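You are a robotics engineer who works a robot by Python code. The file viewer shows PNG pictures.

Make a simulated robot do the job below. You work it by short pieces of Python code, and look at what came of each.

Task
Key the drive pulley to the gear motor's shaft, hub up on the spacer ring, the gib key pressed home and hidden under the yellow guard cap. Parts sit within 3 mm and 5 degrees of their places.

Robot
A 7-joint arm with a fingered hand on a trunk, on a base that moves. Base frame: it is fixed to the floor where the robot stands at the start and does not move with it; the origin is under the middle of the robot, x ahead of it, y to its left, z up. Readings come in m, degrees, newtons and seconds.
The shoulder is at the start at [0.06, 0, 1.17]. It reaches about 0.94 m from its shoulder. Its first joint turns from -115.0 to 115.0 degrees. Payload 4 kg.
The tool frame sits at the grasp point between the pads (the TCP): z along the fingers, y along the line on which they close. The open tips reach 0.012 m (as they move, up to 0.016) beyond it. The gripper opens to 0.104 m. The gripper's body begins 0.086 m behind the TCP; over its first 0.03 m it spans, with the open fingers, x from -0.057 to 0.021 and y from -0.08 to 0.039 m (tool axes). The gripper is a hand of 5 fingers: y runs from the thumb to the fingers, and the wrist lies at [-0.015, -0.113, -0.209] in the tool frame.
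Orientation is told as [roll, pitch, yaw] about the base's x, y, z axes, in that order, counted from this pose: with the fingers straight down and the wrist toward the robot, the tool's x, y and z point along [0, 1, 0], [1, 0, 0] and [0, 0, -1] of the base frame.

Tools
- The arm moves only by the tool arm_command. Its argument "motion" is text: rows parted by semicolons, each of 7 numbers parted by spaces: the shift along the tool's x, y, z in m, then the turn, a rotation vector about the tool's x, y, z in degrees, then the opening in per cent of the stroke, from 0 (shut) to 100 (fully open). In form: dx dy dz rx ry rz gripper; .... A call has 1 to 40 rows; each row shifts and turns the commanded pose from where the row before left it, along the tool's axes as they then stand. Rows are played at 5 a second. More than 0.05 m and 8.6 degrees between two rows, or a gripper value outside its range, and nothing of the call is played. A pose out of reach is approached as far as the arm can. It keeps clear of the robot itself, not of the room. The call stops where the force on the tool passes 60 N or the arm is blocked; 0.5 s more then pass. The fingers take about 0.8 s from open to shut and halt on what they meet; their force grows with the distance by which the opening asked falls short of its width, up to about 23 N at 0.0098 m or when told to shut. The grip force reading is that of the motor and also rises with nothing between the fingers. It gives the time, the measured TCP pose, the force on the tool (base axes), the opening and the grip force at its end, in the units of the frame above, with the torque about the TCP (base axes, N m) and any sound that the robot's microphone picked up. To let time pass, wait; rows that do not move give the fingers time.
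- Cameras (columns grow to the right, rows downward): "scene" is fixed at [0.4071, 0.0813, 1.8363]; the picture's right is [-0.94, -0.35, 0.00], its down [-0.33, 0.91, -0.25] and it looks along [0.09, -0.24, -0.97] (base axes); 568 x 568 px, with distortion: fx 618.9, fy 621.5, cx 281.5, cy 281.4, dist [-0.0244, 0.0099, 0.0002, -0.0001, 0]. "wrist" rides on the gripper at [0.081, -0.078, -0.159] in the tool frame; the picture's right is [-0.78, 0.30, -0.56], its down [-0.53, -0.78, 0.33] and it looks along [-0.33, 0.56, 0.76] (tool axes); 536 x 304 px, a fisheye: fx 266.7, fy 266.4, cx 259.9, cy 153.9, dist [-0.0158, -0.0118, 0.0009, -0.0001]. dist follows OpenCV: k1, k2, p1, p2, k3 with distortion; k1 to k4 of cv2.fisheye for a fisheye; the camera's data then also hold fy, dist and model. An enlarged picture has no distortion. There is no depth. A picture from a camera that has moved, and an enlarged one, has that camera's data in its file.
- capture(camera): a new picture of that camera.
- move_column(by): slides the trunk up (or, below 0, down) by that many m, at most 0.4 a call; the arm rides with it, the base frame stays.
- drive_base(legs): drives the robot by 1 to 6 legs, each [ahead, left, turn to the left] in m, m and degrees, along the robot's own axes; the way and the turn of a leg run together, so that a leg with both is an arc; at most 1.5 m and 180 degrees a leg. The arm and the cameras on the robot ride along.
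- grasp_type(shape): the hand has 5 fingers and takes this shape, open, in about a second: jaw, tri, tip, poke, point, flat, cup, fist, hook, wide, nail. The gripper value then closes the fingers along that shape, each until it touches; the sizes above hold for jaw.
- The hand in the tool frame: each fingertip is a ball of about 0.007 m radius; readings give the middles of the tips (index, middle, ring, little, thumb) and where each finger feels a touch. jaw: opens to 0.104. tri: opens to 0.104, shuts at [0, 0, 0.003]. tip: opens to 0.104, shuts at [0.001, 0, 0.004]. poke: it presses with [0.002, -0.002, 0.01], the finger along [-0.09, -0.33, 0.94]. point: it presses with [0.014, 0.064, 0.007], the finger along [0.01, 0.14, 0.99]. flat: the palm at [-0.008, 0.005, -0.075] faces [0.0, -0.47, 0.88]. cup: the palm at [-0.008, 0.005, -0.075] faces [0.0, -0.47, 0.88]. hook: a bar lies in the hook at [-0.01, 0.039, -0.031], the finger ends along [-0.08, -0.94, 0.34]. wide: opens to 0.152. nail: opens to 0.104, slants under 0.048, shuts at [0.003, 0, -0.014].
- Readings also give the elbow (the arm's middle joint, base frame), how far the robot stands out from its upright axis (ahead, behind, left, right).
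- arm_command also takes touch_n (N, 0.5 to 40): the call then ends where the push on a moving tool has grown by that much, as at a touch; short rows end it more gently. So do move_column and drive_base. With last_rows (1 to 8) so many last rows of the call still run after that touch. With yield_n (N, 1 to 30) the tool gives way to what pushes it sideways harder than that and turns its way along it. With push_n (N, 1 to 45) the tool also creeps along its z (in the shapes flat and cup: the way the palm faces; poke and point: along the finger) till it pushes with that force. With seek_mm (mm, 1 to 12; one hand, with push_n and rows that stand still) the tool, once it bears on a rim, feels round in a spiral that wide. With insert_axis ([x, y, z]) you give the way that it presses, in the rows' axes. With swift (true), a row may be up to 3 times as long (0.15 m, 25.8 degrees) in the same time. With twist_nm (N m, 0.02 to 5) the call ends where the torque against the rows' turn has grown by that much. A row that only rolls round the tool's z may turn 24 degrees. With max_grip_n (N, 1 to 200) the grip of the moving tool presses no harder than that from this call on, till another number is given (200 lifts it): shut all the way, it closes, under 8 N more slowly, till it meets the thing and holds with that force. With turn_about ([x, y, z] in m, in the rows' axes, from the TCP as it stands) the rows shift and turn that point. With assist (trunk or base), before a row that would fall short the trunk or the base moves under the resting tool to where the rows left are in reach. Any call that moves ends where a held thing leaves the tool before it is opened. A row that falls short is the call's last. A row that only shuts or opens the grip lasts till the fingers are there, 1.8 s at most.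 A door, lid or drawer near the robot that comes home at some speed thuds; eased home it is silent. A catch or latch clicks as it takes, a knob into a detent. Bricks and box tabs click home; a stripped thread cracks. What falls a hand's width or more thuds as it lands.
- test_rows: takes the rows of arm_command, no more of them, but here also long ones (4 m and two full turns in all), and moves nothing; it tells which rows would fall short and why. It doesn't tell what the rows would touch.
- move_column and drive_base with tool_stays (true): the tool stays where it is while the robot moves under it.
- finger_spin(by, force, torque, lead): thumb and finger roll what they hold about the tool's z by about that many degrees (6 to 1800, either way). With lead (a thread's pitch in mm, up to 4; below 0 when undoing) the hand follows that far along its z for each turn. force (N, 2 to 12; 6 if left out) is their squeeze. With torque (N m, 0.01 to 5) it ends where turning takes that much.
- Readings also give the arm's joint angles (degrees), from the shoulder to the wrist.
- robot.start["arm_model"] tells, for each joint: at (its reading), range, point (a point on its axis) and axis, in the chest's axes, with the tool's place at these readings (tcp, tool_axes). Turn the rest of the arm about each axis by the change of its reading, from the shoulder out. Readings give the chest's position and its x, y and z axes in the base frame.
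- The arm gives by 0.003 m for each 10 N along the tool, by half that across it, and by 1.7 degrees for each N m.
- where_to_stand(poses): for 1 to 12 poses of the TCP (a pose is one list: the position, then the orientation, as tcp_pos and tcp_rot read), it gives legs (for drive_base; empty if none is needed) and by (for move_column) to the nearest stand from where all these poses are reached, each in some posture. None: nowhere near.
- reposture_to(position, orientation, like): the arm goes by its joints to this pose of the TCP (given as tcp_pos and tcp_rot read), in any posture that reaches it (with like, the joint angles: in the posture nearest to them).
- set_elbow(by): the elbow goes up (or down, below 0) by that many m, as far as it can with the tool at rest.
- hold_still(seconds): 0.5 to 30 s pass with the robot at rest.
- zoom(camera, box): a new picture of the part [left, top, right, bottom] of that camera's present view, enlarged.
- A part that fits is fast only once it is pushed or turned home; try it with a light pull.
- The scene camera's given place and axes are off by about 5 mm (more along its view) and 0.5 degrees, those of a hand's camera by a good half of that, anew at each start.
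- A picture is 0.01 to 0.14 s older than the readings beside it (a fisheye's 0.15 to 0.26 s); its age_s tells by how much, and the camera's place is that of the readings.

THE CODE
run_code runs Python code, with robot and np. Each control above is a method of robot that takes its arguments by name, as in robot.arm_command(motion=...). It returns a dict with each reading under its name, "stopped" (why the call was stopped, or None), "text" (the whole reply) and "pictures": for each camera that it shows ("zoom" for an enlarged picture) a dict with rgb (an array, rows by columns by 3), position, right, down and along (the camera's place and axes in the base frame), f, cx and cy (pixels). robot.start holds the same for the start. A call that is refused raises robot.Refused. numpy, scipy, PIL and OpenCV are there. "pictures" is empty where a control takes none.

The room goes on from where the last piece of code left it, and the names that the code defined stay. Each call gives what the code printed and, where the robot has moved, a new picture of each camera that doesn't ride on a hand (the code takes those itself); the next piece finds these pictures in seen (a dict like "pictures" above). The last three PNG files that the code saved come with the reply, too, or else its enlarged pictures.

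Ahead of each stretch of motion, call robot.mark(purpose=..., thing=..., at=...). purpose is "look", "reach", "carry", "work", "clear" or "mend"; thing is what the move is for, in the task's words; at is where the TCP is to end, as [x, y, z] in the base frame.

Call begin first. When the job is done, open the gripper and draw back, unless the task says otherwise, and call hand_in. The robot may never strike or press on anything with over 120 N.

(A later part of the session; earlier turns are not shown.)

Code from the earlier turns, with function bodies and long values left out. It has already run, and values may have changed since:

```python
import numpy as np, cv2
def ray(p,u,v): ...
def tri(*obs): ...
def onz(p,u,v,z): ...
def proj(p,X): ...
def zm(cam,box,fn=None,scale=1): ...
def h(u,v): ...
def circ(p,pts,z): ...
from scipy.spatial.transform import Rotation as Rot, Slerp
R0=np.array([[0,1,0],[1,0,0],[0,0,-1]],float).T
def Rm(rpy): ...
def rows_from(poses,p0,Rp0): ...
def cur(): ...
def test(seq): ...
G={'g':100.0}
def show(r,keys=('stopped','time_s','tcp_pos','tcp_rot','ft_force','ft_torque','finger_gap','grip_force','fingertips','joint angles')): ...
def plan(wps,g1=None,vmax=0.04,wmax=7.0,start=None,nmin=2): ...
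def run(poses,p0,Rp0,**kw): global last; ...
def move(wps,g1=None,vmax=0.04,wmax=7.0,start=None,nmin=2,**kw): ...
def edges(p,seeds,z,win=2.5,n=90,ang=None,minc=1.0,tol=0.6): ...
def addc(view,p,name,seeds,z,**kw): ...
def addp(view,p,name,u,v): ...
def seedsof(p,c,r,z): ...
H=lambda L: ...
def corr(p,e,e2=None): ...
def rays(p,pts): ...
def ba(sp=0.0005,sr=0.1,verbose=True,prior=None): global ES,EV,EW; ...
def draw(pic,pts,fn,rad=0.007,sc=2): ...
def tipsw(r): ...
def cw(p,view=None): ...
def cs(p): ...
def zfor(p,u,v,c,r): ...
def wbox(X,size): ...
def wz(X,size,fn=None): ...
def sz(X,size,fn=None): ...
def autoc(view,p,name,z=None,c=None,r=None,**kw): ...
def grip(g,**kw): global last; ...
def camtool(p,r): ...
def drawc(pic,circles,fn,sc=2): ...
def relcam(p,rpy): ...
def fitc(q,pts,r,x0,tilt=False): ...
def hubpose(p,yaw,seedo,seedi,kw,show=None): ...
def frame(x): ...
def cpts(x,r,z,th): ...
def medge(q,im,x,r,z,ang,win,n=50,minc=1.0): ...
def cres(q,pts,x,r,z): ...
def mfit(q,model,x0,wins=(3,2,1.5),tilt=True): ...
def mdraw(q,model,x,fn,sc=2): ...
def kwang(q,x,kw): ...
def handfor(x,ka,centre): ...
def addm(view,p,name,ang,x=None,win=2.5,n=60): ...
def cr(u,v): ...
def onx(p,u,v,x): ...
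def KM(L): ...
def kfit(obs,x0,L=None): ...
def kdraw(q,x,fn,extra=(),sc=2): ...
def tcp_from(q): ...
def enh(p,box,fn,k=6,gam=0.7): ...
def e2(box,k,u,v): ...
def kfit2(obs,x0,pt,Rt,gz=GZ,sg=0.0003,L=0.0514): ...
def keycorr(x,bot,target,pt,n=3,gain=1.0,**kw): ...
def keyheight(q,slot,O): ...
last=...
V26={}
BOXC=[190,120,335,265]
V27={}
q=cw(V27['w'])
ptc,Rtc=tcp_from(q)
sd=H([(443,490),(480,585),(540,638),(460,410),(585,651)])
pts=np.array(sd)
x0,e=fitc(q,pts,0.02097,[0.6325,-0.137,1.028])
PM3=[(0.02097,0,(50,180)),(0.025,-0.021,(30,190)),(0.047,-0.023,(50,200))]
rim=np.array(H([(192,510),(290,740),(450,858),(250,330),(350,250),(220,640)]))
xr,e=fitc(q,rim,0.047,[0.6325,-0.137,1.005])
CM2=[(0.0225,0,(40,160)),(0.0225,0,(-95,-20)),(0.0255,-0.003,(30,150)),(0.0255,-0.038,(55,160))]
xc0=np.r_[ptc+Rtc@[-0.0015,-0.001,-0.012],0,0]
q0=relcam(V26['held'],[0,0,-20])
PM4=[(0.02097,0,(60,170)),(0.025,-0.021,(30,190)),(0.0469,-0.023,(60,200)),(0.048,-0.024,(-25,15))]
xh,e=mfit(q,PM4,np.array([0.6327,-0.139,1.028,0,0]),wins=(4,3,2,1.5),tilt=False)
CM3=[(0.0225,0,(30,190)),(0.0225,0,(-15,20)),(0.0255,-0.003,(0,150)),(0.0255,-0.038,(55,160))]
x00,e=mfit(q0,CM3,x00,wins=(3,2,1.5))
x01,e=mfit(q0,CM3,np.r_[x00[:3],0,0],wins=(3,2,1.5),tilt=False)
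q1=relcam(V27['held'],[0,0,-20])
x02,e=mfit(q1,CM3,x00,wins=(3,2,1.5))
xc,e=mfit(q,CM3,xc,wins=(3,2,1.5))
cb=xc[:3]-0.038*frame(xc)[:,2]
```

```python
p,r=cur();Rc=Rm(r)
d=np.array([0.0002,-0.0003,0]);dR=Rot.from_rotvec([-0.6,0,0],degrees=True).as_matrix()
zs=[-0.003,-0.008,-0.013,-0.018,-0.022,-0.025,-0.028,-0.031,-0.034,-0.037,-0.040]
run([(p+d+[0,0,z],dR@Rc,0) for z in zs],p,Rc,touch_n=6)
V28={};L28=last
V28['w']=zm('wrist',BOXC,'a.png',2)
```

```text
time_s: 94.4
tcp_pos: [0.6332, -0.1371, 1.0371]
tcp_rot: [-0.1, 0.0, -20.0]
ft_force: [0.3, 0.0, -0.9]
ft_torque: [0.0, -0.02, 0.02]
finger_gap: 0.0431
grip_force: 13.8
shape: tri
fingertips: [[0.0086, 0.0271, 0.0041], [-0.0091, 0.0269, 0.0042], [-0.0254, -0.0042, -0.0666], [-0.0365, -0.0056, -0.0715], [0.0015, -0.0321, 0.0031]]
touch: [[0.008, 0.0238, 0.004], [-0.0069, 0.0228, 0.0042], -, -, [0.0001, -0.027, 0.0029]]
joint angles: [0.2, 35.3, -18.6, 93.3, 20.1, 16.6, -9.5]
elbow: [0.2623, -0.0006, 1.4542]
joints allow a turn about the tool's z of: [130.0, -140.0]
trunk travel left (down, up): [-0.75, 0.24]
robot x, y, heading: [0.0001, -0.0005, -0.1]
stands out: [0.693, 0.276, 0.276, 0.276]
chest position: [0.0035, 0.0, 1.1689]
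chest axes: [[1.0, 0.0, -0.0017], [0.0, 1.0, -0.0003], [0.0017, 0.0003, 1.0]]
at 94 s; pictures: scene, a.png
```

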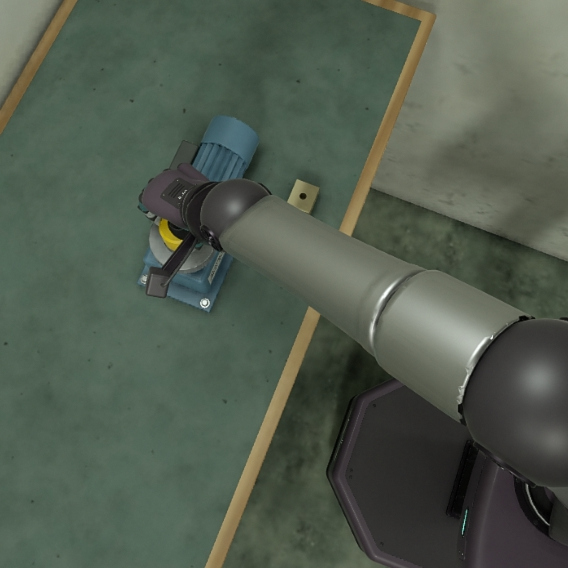

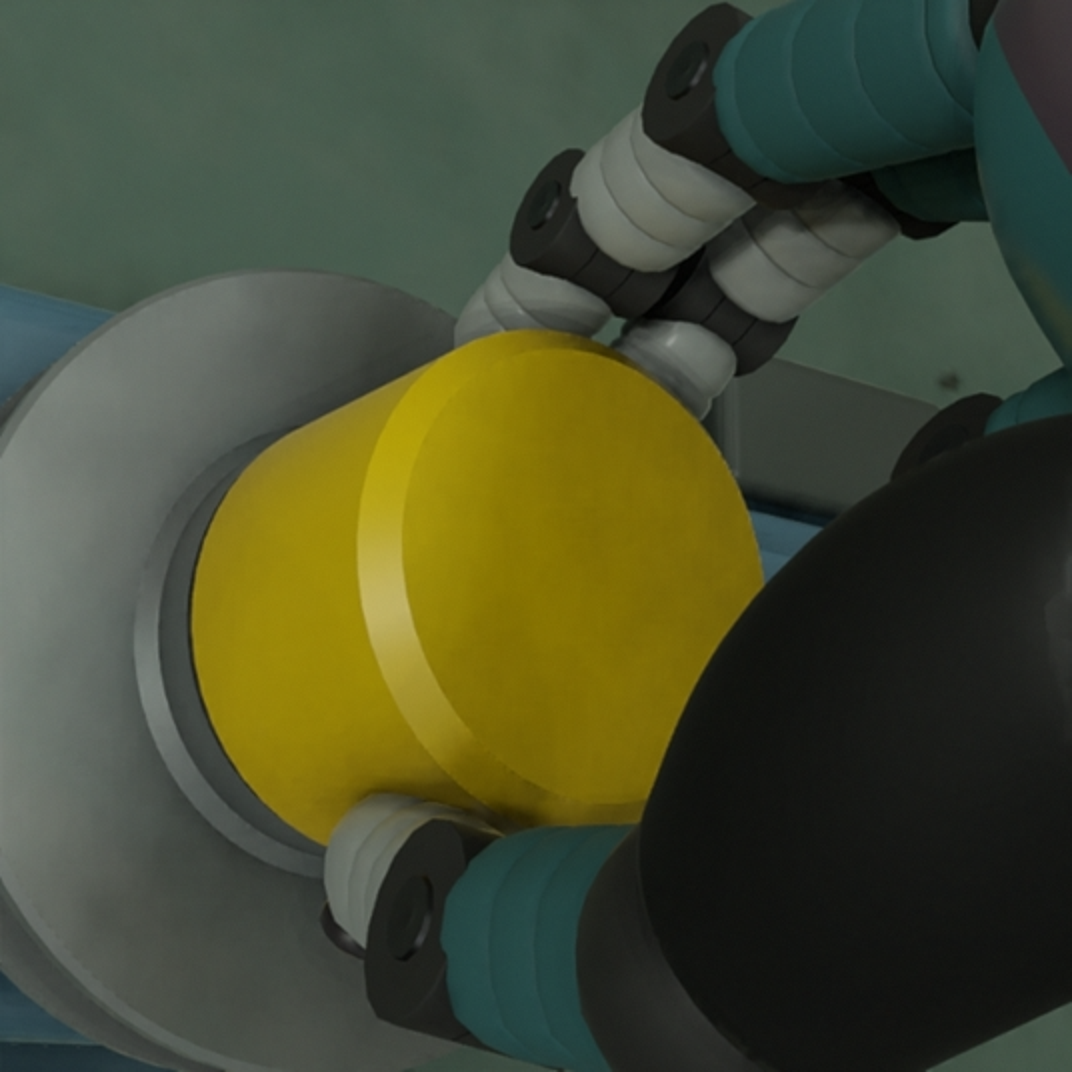

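```python
robot.mark(purpose='work',thing='yellow guard cap',at=[0.6332,-0.1371,1.035])
p,r=cur();Rc=Rm(r)
run([(p+[0,0,-0.0015*(i+1)],Rc,0) for i in range(6)],p,Rc,touch_n=15)
V29={};L29=last
V29['w']=zm('wrist',BOXC,'a.png',2)
V29['z']=zm('wrist',[195,175,255,235],'b.png',2)
```

```text
time_s: 96.0
tcp_pos: [0.6361, -0.1382, 1.0347]
tcp_rot: [-0.2, -0.3, -20.0]
ft_force: [-2.9, 1.3, 15.0]
ft_torque: [0.04, 0.08, 0.02]
finger_gap: 0.0435
grip_force: 14.2
shape: tri
fingertips: [[0.0092, 0.0257, 0.0044], [-0.0088, 0.0266, 0.0029], [-0.0254, -0.0042, -0.0666], [-0.0365, -0.0056, -0.0715], [0.001, -0.0332, 0.0024]]
touch: [[0.0082, 0.0225, 0.0045], [-0.0071, 0.0217, 0.0035], -, -, [0.0002, -0.0282, 0.0037]]
joint angles: [0.5, 35.9, -18.2, 93.1, 20.3, 15.9, -9.6]
elbow: [0.2681, -0.003, 1.4514]
joints allow a turn about the tool's z of: [130.0, -140.0]
trunk travel left (down, up): [-0.75, 0.24]
robot x, y, heading: [0.0001, -0.0005, -0.1]
stands out: [0.694, 0.276, 0.276, 0.276]
chest position: [0.0004, 0.0007, 1.1683]
chest axes: [[1.0, 0.0, -0.0003], [0.0, 1.0, -0.0007], [0.0003, 0.0007, 1.0]]
heard: snap
at 96 s; pictures: scene, a.png, b.png
```

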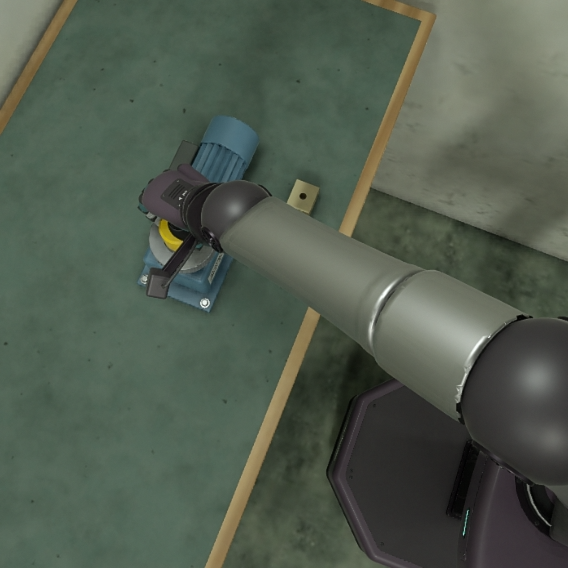

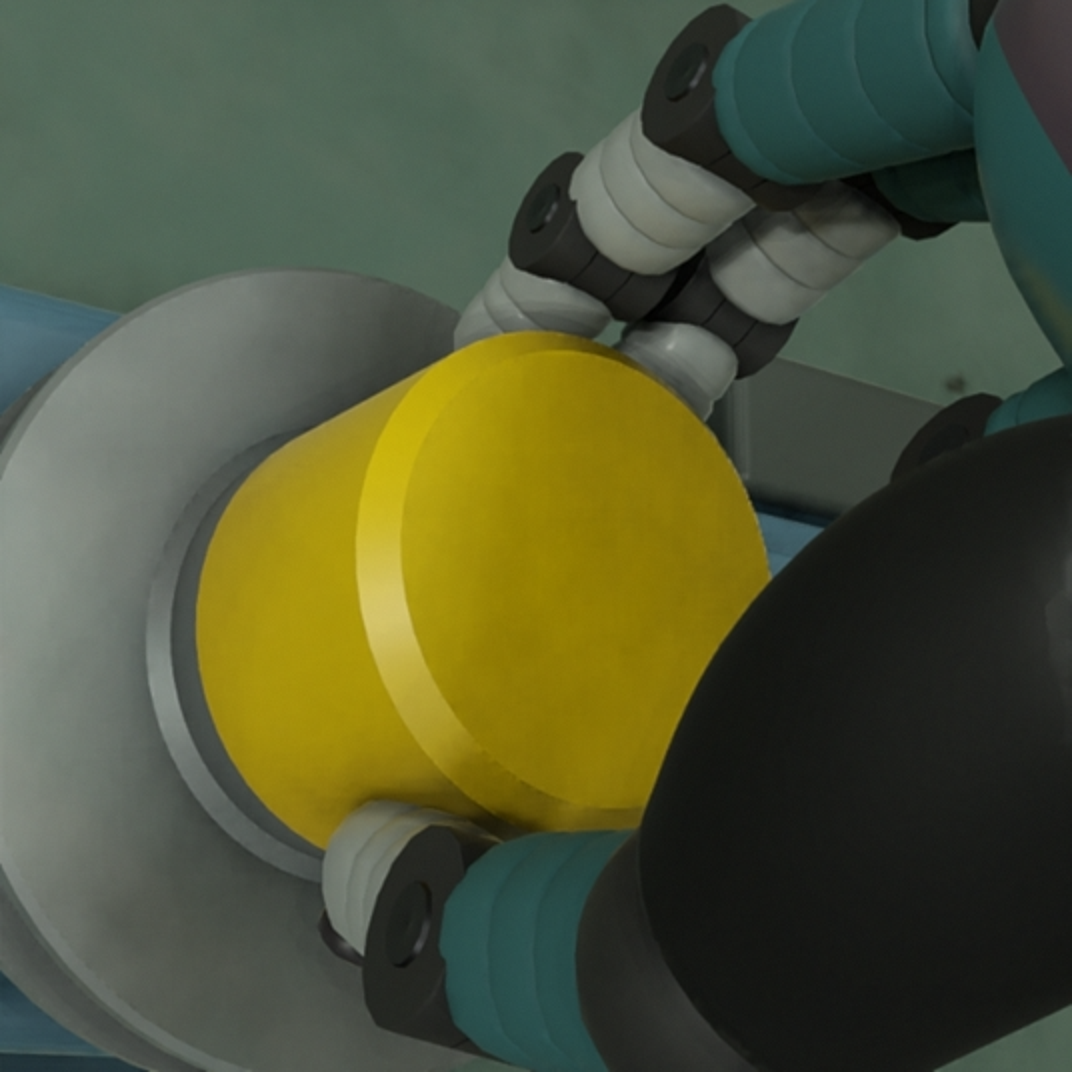

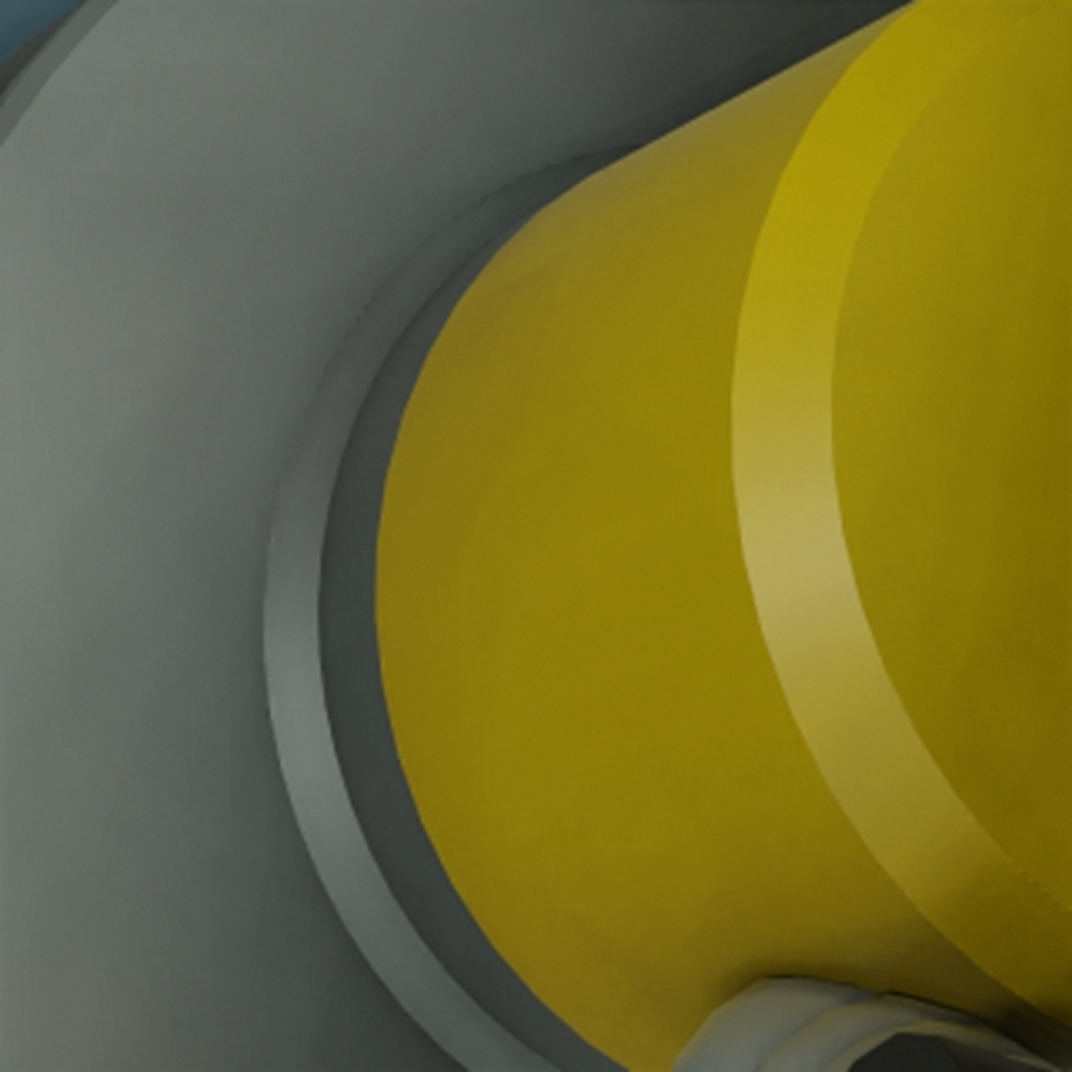

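```python
robot.mark(purpose='clear',thing='yellow guard cap',at=[0.52,-0.25,1.17])
last=robot.arm_command(motion='0 0 -0.003 0 0 0 0; 0 0 -0.003 0 0 0 0; 0 0 0 0 0 0 72');G['g']=72;print(last['tcp_pos'],last['ft_force'],last['finger_gap'],last['stopped'])
p,r=cur()
move([(p+[0,0,0.045],-20),((0.60,-0.17,1.14),-14),((0.52,-0.25,1.17),-5)],g1=100,vmax=0.035)
F1=sz([0.6327,-0.1375,1.02],90,'a.png')
F2=wz([0.6327,-0.1375,1.01],110,'b.png')
```

```text
[0.635, -0.1362, 1.0352] [0.3, -0.8, -0.4] 0.0738 None
time_s: 101.0
tcp_pos: [0.5194, -0.2504, 1.1692]
tcp_rot: [-0.2, 0.0, -5.0]
ft_force: [0.8, -0.4, 0.1]
ft_torque: [-0.02, -0.04, -0.04]
finger_gap: 0.1029
grip_force: 0.0
shape: tri
fingertips: [[0.009, 0.0577, 0.0048], [-0.0087, 0.0583, 0.0041], [-0.0255, -0.007, -0.0554], [-0.0367, -0.0079, -0.0618], [-0.0004, -0.06, 0.0019]]
joint angles: [29.3, 16.9, -8.9, 94.4, 33.5, 40.9, -52.5]
elbow: [0.1511, -0.0489, 1.5043]
joints allow a turn about the tool's z of: [160.0, -110.0]
trunk travel left (down, up): [-0.75, 0.24]
robot x, y, heading: [0.0001, -0.0005, -0.1]
stands out: [0.595, 0.276, 0.276, 0.314]
chest position: [0.002, -0.0009, 1.1688]
chest axes: [[1.0, 0.0, -0.0011], [0.0, 1.0, 0.0001], [0.0011, -0.0001, 1.0]]
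at 101 s; pictures: scene, a.png, b.png
```

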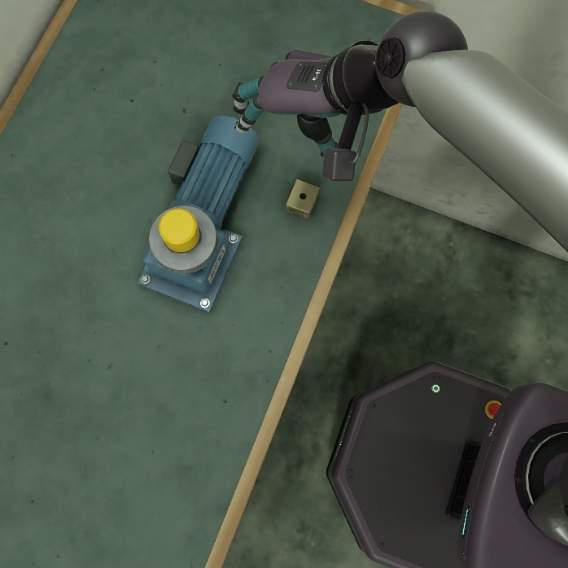

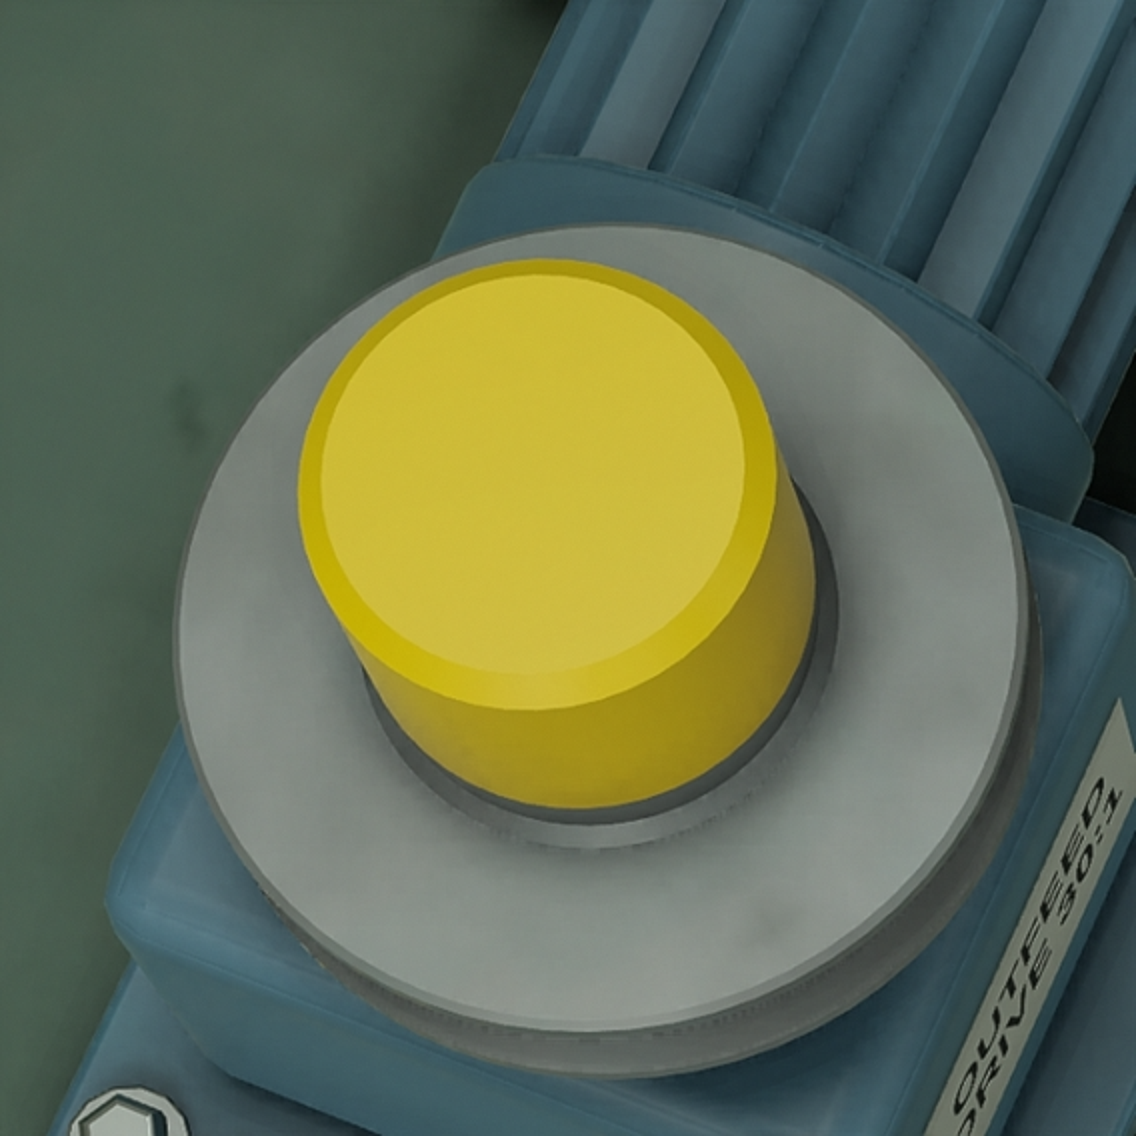

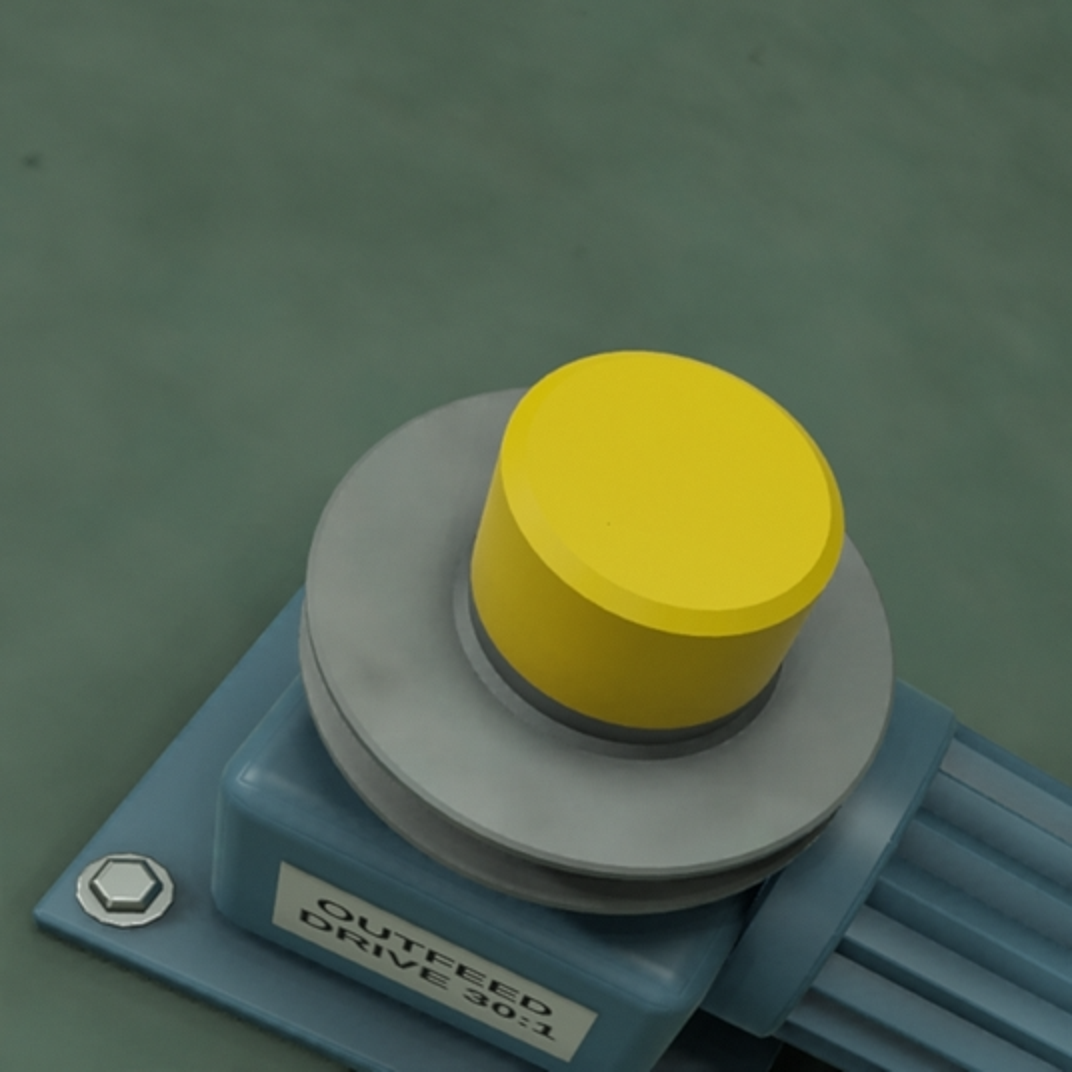

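```python
qs=cs(F1)
xs,e=mfit(qs,[(0.0225,0,(0,360)),(0.0255,-0.003,(0,360)),(0.0255,-0.038,(80,200))],np.array([0.6327,-0.1378,1.0517,0,0]),wins=(4,3,2,1.5),tilt=False);print('cap scene',xs[:3],e)
qw=cw(F2)
xw,e=mfit(qw,[(0.0225,0,(120,280)),(0.0255,-0.003,(120,280)),(0.0255,-0.038,(140,260))],np.array([0.6327,-0.1378,1.0517,0,0]),wins=(6,4,3,2,1.5));print('cap wrist',xw[:3],np.degrees(xw[3:]),e)
print('stereo',tri((qs,*proj(qs,xs[:3])),(qw,*proj(qw,xw[:3]))))
print('expected top', 1.0277-0.014+0.038)
```

```text
cap scene [ 0.6336 -0.1382  1.0499] [(50, 0.02), (50, 0.01), (50, 0.0)]
cap wrist [ 0.6334 -0.1376  1.0492] [-0.0075 -0.04  ] [(49, 0.0), (49, 0.0), (50, 0.0)]
stereo (array([ 0.6333, -0.1379,  1.0498]), [array([-0.0003,  0.0003, -0.0001]), array([ 0.0003, -0.0003,  0.0001])])
expected top 1.0517
at 101 s; pictures: none, as the robot has not moved
```

Request:
hand_in()

```text
Handed in.
```

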